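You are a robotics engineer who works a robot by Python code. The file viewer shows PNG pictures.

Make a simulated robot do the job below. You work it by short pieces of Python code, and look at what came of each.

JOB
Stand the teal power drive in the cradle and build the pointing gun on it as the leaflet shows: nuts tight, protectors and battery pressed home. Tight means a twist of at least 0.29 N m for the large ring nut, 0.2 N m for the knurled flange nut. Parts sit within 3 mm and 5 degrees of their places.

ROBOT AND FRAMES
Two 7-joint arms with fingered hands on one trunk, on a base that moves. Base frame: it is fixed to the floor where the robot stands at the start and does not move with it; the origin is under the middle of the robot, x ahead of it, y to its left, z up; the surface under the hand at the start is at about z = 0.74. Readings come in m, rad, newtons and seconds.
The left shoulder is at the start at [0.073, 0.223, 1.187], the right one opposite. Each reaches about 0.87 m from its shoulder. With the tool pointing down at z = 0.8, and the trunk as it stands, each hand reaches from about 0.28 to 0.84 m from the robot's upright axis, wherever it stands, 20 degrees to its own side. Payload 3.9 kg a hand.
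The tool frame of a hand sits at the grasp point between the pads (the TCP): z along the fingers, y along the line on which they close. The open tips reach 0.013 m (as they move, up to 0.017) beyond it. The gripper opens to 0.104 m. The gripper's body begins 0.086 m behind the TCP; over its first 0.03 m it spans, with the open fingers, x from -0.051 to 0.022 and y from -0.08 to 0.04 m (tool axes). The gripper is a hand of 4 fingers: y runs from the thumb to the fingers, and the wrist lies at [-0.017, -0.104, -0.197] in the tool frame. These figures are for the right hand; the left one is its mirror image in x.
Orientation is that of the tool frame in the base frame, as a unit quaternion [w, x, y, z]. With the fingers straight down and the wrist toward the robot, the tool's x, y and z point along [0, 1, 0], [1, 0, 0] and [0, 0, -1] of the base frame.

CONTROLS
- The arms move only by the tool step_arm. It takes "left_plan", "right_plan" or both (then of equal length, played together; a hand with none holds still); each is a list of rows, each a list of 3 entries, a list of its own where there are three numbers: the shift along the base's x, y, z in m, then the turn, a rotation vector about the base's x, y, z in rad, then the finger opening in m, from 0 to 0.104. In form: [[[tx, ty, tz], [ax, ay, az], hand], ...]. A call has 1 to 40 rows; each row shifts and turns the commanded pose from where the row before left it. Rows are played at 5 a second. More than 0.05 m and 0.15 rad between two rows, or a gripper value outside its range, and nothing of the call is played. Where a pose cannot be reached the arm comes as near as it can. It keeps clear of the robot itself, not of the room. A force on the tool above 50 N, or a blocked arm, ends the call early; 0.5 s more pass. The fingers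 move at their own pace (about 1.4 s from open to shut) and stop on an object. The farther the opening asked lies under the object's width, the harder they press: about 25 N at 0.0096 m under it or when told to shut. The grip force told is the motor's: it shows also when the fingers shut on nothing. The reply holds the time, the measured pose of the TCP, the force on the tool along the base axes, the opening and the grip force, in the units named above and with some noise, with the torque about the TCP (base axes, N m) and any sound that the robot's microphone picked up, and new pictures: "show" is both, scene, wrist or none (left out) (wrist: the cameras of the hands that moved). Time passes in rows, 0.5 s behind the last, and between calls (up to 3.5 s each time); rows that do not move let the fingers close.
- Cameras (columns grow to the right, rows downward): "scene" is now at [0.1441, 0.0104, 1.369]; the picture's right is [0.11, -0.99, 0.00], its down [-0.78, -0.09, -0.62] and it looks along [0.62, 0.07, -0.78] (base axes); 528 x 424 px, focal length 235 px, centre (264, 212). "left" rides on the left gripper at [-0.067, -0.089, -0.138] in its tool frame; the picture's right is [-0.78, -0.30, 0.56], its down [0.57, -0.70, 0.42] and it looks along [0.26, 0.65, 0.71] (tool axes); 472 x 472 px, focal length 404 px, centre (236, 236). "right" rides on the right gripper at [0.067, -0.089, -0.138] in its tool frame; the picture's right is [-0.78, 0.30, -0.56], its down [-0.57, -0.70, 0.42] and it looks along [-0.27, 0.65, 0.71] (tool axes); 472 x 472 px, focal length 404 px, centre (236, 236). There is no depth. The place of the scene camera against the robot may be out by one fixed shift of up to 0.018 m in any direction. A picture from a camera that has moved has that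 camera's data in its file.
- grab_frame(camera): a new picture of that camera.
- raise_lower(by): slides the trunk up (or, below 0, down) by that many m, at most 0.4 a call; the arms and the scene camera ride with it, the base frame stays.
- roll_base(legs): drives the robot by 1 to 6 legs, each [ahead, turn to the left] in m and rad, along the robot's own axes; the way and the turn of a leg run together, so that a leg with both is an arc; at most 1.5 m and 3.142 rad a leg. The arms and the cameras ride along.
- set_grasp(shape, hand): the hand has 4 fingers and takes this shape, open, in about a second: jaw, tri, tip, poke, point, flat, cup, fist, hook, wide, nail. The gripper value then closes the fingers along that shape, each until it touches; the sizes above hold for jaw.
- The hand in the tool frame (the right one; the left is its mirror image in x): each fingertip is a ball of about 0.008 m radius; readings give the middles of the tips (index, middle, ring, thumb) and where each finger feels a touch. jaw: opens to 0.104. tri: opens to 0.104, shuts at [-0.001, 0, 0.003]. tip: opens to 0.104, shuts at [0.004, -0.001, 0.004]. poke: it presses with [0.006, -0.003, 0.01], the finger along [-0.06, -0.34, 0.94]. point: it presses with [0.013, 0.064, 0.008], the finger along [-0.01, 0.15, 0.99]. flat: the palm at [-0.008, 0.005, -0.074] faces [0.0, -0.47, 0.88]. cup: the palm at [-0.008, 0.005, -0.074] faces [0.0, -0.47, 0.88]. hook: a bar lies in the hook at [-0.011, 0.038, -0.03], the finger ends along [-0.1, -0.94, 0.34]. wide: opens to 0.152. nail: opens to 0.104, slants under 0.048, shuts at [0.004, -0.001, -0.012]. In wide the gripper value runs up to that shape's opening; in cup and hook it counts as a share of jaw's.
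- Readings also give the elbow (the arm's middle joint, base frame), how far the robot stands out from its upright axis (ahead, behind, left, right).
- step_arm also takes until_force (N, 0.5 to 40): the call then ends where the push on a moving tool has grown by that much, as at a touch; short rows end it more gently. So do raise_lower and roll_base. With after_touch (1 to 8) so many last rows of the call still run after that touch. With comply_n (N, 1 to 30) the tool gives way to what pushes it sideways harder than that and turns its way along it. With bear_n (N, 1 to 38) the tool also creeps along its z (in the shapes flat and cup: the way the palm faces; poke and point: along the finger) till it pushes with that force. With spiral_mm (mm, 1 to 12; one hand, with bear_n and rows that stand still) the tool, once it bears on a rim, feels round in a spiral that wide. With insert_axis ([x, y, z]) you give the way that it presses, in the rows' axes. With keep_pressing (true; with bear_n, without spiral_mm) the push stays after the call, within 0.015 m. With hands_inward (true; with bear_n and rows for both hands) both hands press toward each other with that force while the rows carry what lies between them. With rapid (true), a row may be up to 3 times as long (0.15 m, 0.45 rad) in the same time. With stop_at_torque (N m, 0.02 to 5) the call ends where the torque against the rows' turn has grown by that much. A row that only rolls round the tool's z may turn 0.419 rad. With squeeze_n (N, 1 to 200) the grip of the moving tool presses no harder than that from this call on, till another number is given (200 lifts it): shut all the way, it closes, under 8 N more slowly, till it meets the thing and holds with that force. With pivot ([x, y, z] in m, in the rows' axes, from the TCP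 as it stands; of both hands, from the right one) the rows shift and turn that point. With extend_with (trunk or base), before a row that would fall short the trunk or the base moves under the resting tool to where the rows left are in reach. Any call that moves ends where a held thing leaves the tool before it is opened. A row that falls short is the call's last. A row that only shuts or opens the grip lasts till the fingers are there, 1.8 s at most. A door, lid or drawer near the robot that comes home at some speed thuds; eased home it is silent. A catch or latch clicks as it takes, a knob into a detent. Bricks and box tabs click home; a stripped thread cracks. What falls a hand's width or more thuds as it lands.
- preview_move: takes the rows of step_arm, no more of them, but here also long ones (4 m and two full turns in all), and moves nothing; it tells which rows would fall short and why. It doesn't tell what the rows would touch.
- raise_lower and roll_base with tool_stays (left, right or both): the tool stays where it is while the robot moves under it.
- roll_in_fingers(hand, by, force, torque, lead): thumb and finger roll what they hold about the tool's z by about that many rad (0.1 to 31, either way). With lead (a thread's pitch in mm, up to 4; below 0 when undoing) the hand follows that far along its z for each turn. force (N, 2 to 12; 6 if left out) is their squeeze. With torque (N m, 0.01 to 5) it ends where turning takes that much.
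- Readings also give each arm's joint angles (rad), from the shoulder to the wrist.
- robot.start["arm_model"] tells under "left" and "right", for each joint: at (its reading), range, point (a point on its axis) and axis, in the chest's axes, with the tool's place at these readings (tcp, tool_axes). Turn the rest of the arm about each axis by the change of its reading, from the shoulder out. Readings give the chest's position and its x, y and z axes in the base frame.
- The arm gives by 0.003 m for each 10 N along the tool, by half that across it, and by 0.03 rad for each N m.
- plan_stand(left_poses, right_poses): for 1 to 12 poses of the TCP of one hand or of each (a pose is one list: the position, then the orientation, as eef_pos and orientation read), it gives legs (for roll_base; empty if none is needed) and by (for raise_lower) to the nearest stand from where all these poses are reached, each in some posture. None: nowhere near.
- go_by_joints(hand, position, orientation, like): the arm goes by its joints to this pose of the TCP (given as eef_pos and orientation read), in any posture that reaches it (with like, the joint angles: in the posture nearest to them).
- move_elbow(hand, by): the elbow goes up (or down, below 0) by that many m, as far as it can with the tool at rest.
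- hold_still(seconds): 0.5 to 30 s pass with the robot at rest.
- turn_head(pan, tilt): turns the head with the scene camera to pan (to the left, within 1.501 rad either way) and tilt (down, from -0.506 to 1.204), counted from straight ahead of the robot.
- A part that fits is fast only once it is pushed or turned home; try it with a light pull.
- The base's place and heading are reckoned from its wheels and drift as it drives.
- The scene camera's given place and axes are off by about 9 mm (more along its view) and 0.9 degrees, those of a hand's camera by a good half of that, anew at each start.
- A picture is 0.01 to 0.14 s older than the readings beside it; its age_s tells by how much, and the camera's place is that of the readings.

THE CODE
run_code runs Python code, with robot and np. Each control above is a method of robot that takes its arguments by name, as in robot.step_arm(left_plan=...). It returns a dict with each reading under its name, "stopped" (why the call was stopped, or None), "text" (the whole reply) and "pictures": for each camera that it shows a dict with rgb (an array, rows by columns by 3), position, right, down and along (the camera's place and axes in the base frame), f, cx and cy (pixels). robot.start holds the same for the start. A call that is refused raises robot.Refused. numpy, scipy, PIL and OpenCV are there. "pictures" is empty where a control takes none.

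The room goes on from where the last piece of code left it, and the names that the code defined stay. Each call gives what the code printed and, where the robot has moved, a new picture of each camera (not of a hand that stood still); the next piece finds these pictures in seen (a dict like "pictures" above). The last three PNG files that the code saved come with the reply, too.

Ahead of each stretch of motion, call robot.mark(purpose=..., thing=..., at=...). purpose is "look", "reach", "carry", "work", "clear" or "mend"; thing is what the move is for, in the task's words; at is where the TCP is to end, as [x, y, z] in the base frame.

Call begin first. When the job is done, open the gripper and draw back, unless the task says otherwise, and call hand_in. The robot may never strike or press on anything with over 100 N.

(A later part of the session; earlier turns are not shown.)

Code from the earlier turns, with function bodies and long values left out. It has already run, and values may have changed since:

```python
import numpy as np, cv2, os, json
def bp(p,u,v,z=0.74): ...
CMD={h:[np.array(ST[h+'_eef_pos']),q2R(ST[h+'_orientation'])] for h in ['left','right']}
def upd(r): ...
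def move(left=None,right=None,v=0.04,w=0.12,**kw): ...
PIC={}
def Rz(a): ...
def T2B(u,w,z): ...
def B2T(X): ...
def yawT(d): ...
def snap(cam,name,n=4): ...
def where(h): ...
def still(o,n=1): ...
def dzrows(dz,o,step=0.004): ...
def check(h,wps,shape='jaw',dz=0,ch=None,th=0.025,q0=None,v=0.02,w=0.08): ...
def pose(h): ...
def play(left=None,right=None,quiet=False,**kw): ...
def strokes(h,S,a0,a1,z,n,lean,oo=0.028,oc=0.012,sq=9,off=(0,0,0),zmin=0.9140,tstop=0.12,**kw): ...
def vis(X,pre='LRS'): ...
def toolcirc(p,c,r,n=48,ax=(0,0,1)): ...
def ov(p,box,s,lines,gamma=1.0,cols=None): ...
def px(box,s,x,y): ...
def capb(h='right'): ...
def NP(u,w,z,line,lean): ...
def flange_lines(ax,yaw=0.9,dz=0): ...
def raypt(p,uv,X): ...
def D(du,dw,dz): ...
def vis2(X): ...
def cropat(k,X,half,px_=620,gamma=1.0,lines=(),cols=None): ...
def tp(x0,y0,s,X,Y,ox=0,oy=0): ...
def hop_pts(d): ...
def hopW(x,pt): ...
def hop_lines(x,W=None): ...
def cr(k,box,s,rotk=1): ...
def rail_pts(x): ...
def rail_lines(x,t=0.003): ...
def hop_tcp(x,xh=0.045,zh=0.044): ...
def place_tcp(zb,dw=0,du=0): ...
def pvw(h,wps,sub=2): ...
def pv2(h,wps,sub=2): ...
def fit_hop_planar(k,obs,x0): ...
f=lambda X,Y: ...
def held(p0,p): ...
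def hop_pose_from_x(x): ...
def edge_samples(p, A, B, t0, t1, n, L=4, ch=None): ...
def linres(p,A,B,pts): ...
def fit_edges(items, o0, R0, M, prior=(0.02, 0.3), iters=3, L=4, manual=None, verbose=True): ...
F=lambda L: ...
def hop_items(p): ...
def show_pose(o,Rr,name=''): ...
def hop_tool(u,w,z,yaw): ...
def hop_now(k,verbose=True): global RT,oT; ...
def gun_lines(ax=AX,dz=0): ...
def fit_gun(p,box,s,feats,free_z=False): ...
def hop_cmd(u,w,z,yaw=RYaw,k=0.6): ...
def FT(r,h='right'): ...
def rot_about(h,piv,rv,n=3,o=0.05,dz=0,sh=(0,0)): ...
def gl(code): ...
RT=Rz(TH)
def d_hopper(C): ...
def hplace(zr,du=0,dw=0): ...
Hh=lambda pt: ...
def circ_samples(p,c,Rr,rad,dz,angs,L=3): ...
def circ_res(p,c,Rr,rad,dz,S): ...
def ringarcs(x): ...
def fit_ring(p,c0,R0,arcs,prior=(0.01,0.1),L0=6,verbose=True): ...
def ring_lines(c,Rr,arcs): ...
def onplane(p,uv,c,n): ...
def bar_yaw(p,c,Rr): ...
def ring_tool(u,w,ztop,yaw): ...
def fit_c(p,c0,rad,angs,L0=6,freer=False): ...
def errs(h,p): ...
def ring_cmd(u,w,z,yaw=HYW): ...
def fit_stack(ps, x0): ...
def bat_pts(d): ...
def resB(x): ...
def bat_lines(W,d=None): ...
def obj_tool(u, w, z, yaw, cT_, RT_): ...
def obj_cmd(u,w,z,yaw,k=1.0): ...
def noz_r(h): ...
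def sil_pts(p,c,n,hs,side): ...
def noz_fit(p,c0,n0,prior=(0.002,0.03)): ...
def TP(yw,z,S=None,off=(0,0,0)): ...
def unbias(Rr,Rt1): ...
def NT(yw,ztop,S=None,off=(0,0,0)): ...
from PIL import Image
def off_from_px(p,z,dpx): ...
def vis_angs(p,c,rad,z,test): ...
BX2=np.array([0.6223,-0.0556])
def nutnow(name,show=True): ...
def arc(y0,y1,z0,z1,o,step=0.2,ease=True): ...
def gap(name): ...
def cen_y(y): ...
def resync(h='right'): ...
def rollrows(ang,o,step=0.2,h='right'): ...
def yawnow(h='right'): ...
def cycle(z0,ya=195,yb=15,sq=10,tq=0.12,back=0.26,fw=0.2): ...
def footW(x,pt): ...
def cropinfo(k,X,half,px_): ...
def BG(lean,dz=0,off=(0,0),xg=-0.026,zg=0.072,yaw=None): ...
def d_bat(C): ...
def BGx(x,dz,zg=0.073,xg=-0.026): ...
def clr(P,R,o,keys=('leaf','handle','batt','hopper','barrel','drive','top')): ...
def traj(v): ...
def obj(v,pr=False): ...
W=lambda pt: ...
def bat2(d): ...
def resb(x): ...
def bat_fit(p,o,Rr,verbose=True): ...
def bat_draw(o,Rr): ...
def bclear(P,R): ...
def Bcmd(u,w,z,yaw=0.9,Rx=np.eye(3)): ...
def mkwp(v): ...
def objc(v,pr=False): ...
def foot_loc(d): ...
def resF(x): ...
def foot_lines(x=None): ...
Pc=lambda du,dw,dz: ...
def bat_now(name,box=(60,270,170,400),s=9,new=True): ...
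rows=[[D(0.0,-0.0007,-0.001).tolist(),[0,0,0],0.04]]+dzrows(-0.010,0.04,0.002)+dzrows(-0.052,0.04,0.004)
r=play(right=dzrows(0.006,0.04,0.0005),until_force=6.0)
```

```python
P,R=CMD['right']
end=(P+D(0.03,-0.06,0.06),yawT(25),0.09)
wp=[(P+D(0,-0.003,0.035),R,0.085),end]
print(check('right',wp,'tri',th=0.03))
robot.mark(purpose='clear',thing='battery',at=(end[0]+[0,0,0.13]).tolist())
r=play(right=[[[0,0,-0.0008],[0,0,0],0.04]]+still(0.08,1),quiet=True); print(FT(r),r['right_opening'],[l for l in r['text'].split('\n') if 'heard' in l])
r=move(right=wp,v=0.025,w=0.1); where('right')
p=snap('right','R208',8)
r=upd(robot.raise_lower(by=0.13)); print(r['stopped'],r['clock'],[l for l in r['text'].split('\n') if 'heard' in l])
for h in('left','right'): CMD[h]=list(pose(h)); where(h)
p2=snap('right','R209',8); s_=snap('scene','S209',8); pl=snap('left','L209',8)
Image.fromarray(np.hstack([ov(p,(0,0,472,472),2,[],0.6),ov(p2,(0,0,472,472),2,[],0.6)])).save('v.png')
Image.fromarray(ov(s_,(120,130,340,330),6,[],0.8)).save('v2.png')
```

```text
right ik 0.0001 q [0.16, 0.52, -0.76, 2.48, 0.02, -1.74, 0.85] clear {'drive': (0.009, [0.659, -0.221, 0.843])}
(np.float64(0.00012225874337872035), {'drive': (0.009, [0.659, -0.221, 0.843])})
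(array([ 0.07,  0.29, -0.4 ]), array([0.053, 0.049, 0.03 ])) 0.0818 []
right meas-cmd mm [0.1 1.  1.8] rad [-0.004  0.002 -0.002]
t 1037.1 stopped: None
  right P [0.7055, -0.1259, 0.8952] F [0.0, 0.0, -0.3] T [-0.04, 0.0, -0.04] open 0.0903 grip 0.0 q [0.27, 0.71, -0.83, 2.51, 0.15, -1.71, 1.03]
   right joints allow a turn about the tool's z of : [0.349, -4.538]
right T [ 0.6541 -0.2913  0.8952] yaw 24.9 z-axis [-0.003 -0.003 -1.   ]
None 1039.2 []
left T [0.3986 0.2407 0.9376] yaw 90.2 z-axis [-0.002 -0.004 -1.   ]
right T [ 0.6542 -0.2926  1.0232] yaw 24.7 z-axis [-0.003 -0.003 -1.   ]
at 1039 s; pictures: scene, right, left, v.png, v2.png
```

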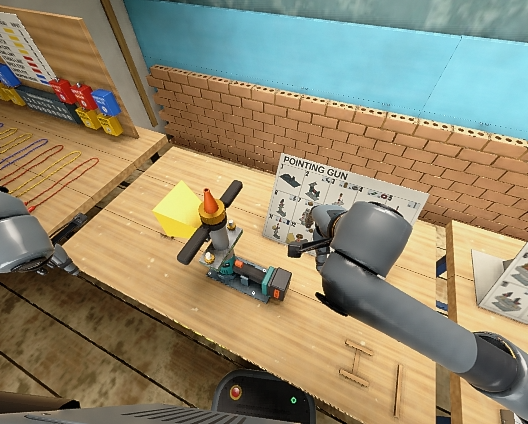

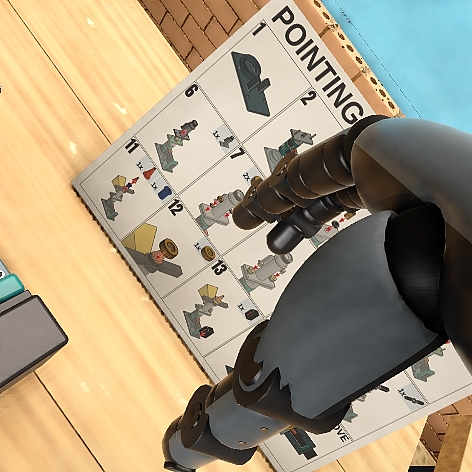

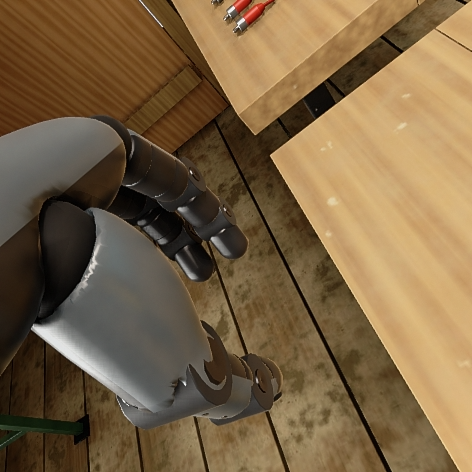

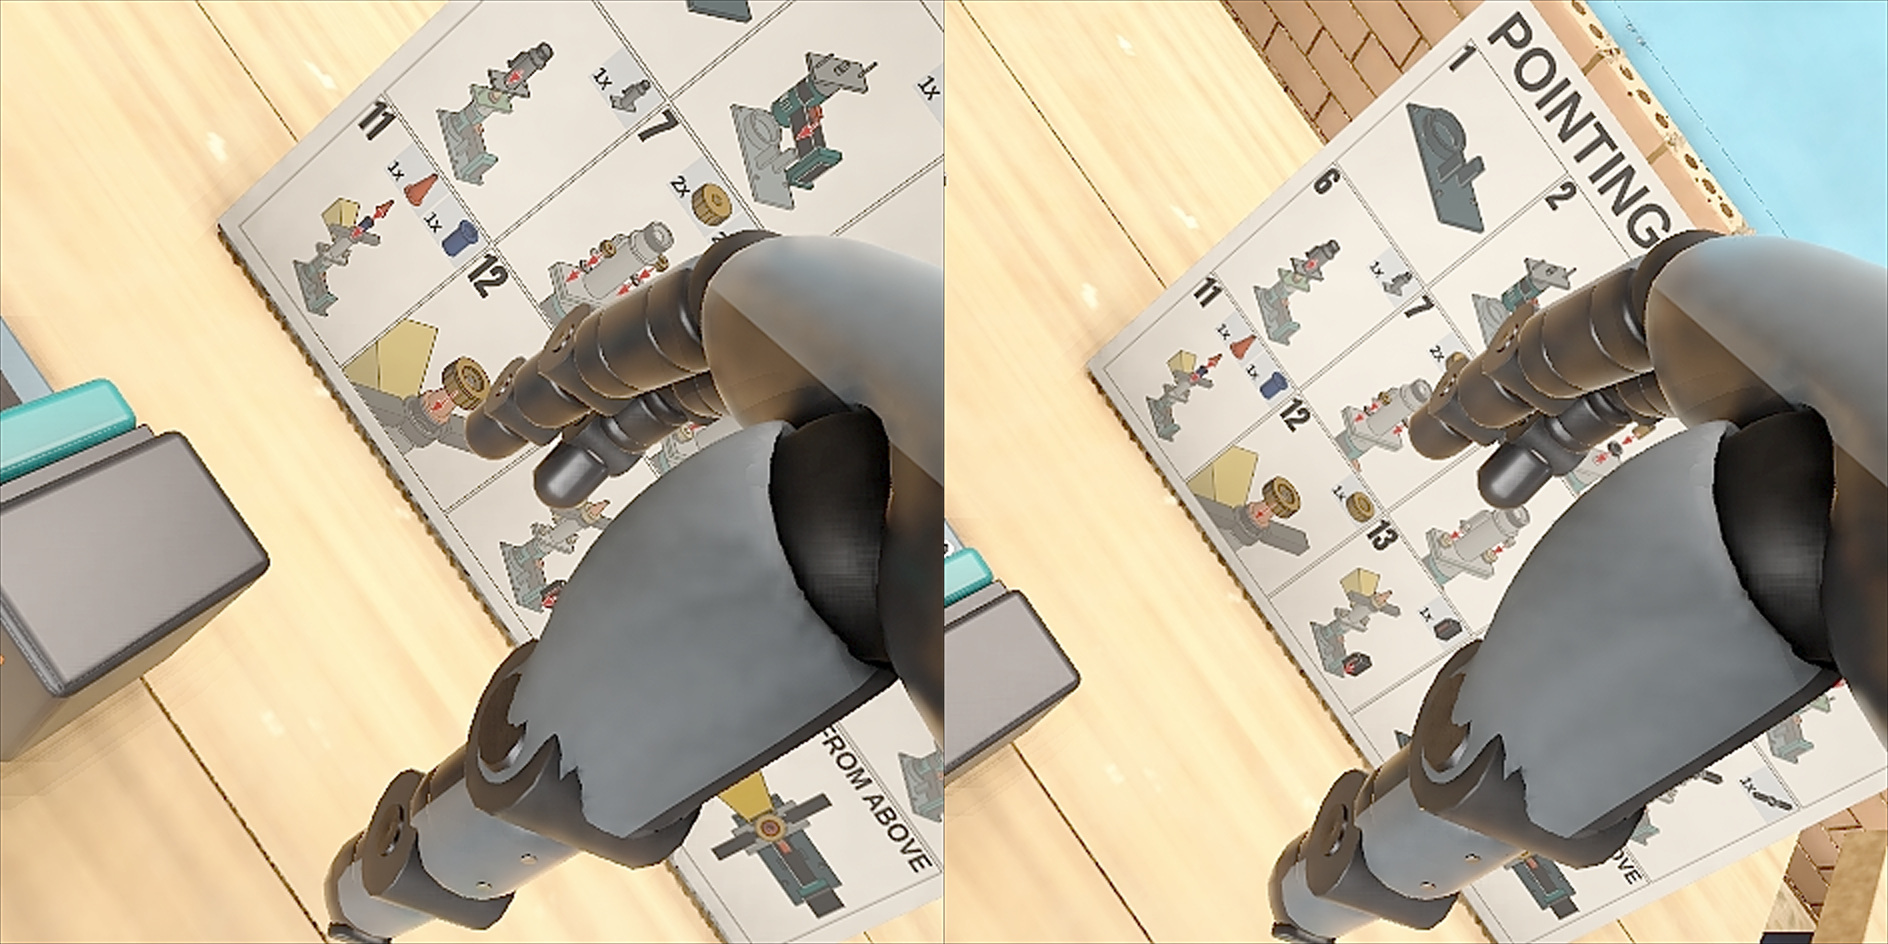

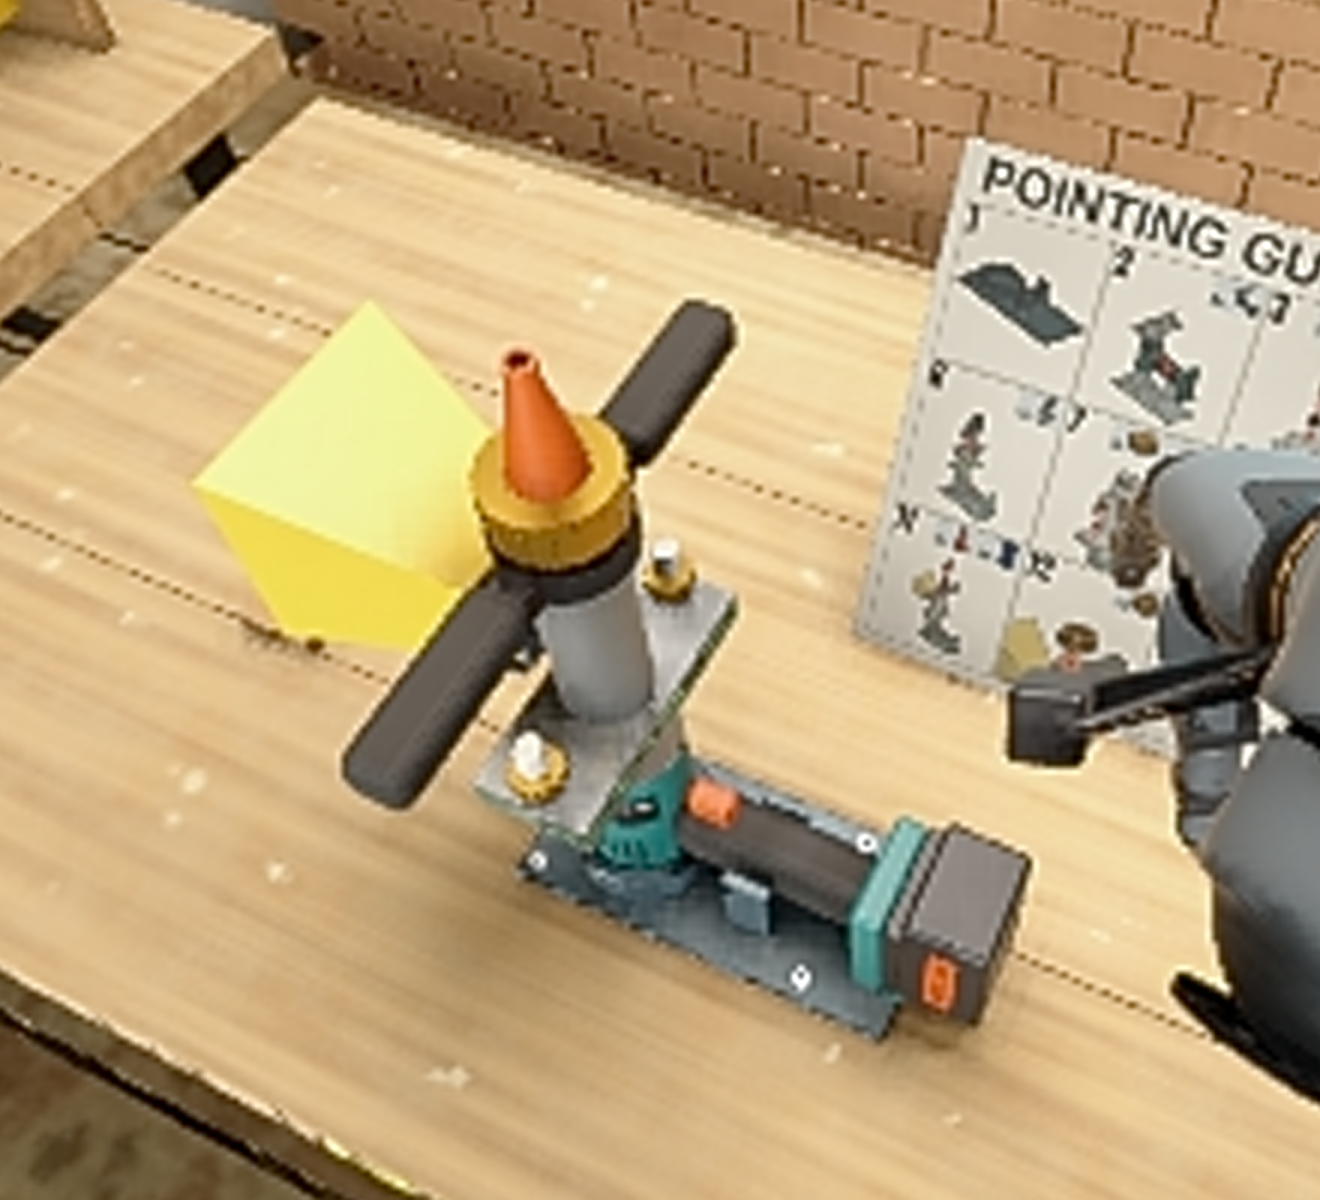

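```python
def ang(p,a,b,z):
    A=B2T(np.ravel(bp(p,*a,z))); B=B2T(np.ravel(bp(p,*b,z))); d=B-A; return np.degrees(np.arctan2(d[1],d[0])).round(1),A.round(4),B.round(4)
s_=PIC['S209']
print('bar',ang(s_,tp(120,130,6,378,770),tp(120,130,6,708,318),1.03))
print('flange edge',ang(s_,tp(120,130,6,585,832),tp(120,130,6,735,597),0.9045))
print('cradle edge',ang(s_,tp(120,130,6,880,1032),tp(120,130,6,517,866),0.747))
print('hopper rim',ang(s_,tp(120,130,6,193,485),tp(120,130,6,370,300),1.049))
p6=PIC['R196']
Lh=[np.array([T2B(0.50,BX2[1]+s,1.024),T2B(0.746,BX2[1]+s,1.024)]) for s in(-0.0135,0.0135)]
a=ov(p6,(0,0,472,472),2,Lh+gun_lines(),0.6)
ob=T2B(0.6215,-0.2052,0.7565); Rw=RT@Rz(np.radians(90.7))
Lb=bat_lines(lambda pt:ob+Rw@np.array(pt),np.array([0.0286,0.0485,0.0895,0.0077,0.0761,0.011,0.0649]))
b=ov(PIC['R208'],(0,150,236,386),4,Lb,0.6)
Image.fromarray(np.hstack([a,b])).save('v.png')
Image.fromarray(np.hstack([ov(PIC['S0'],(0,0,528,424),1.8,[],0.9),ov(PIC['S198'],(0,0,528,424),1.8,[],0.9)])).save('v2.png')
```

```text
bar (np.float64(0.5), array([ 0.5028, -0.0532,  1.03  ]), array([ 0.7392, -0.0513,  1.03  ]))
flange edge (np.float64(-0.7), array([ 0.5536, -0.0804,  0.9045]), array([ 0.6862, -0.082 ,  0.9045]))
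cradle edge (np.float64(90.5), array([ 0.5749, -0.2092,  0.747 ]), array([0.573 , 0.0033, 0.747 ]))
hopper rim (np.float64(0.2), array([0.5648, 0.0716, 1.049 ]), array([0.6735, 0.0719, 1.049 ]))
at 1039 s; pictures: v.png, v2.png
```

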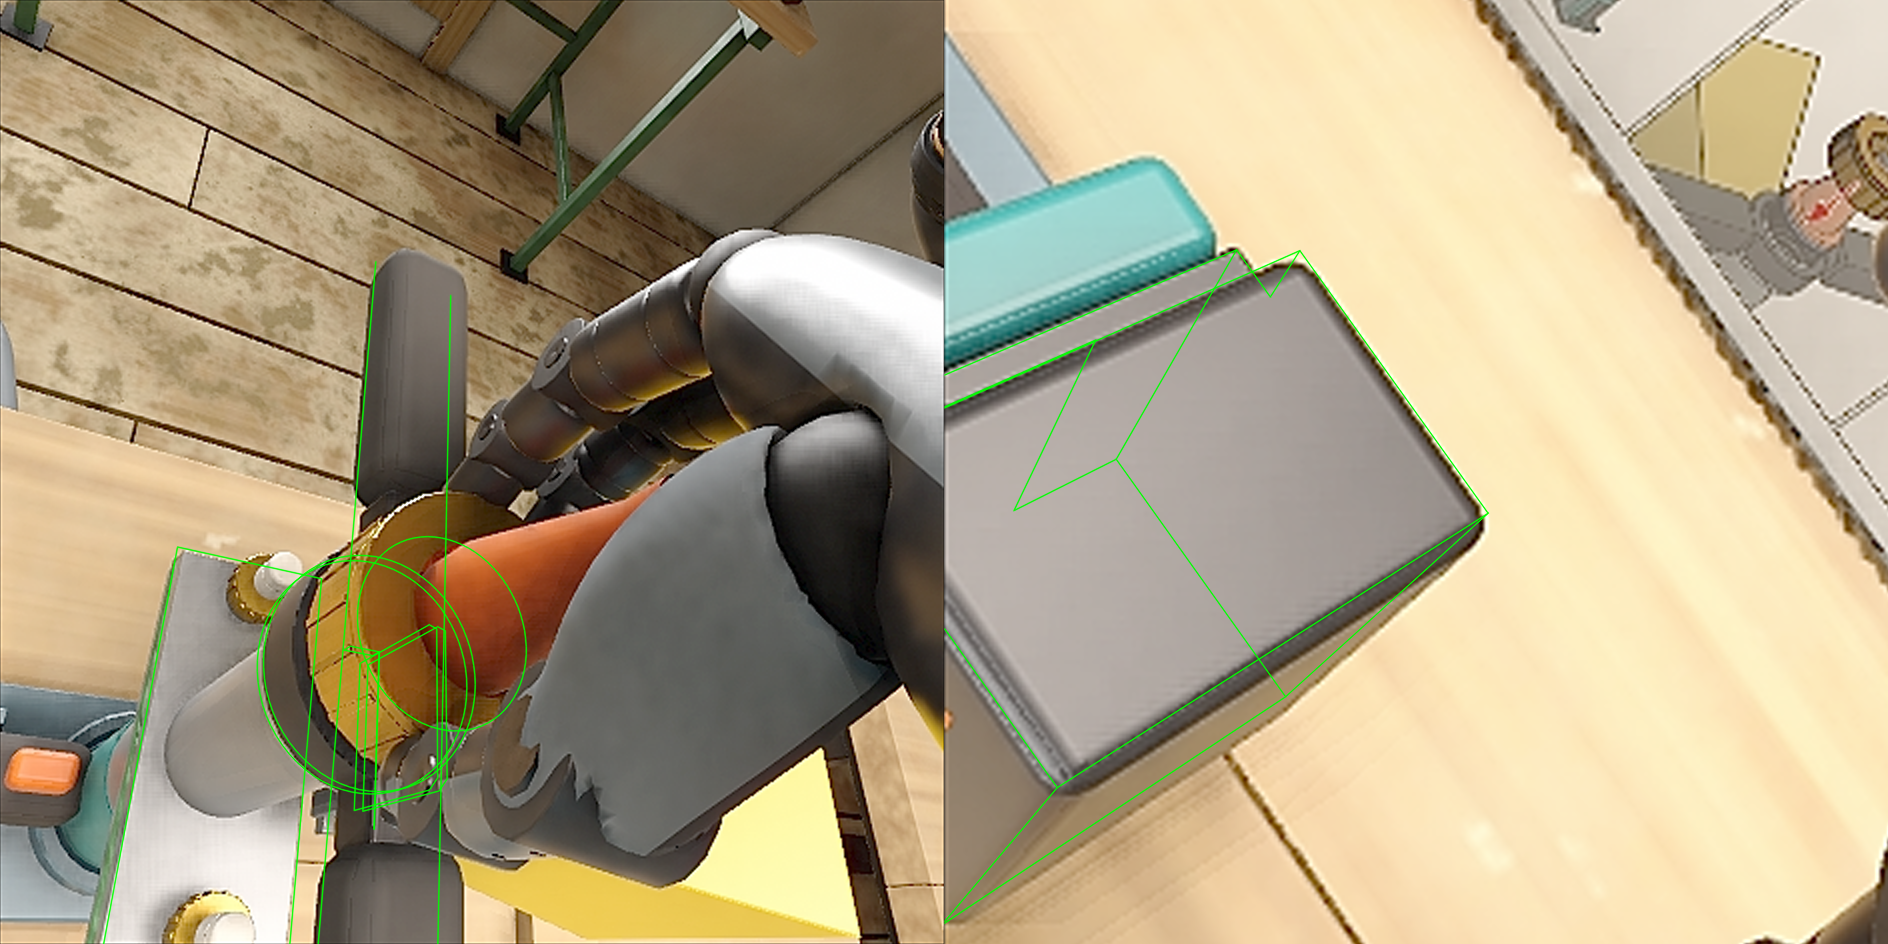

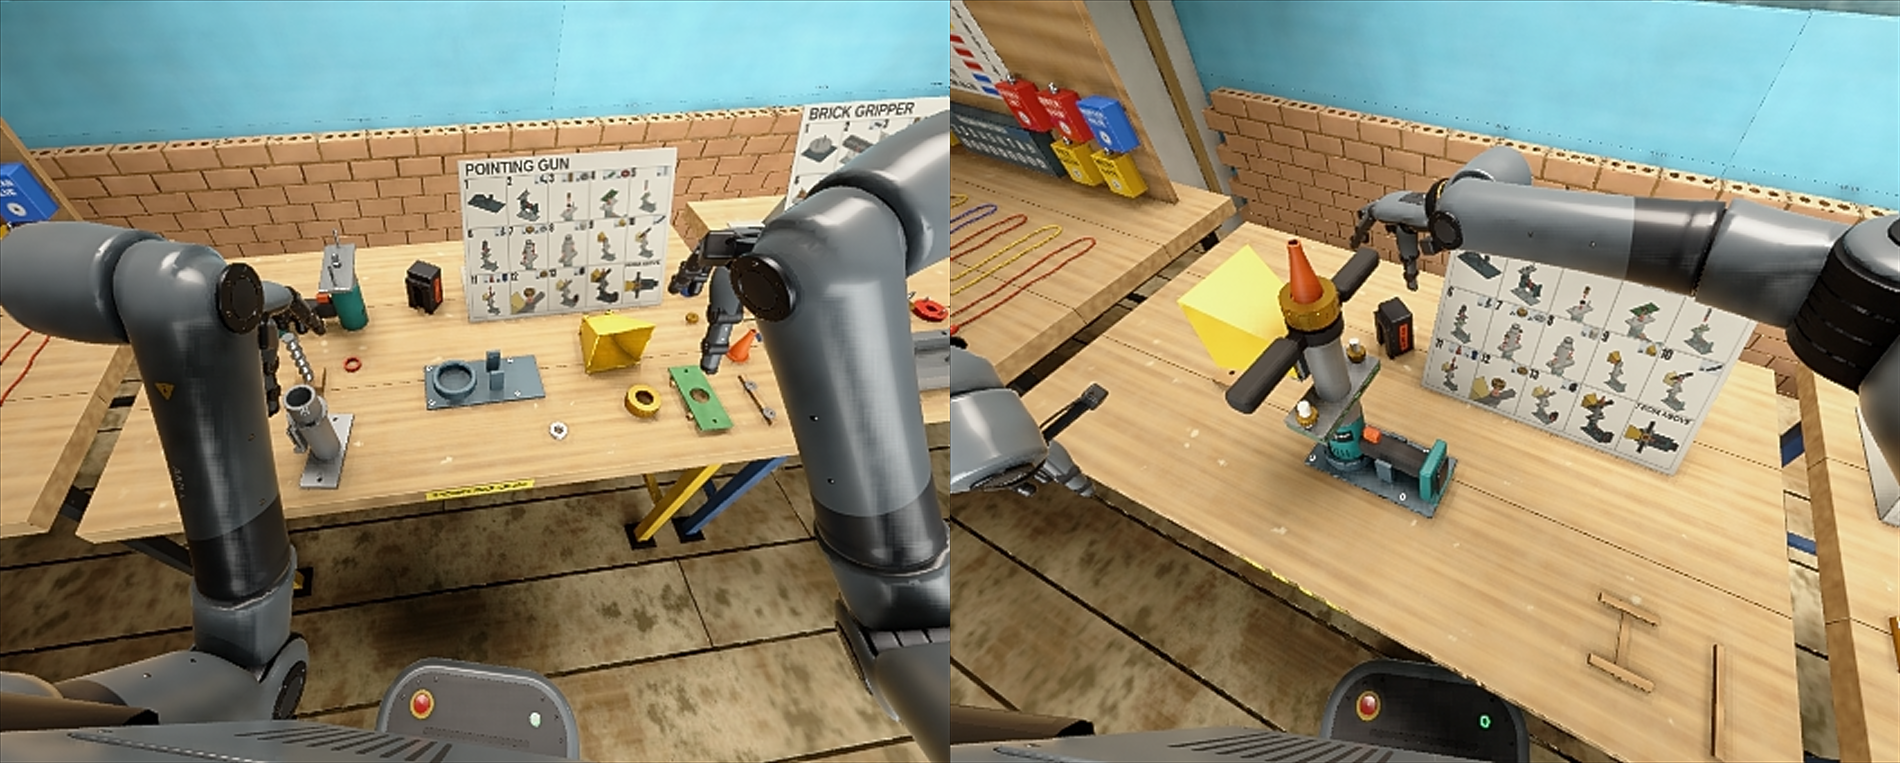

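Request:
hand_in()

```text
Handed in.
```

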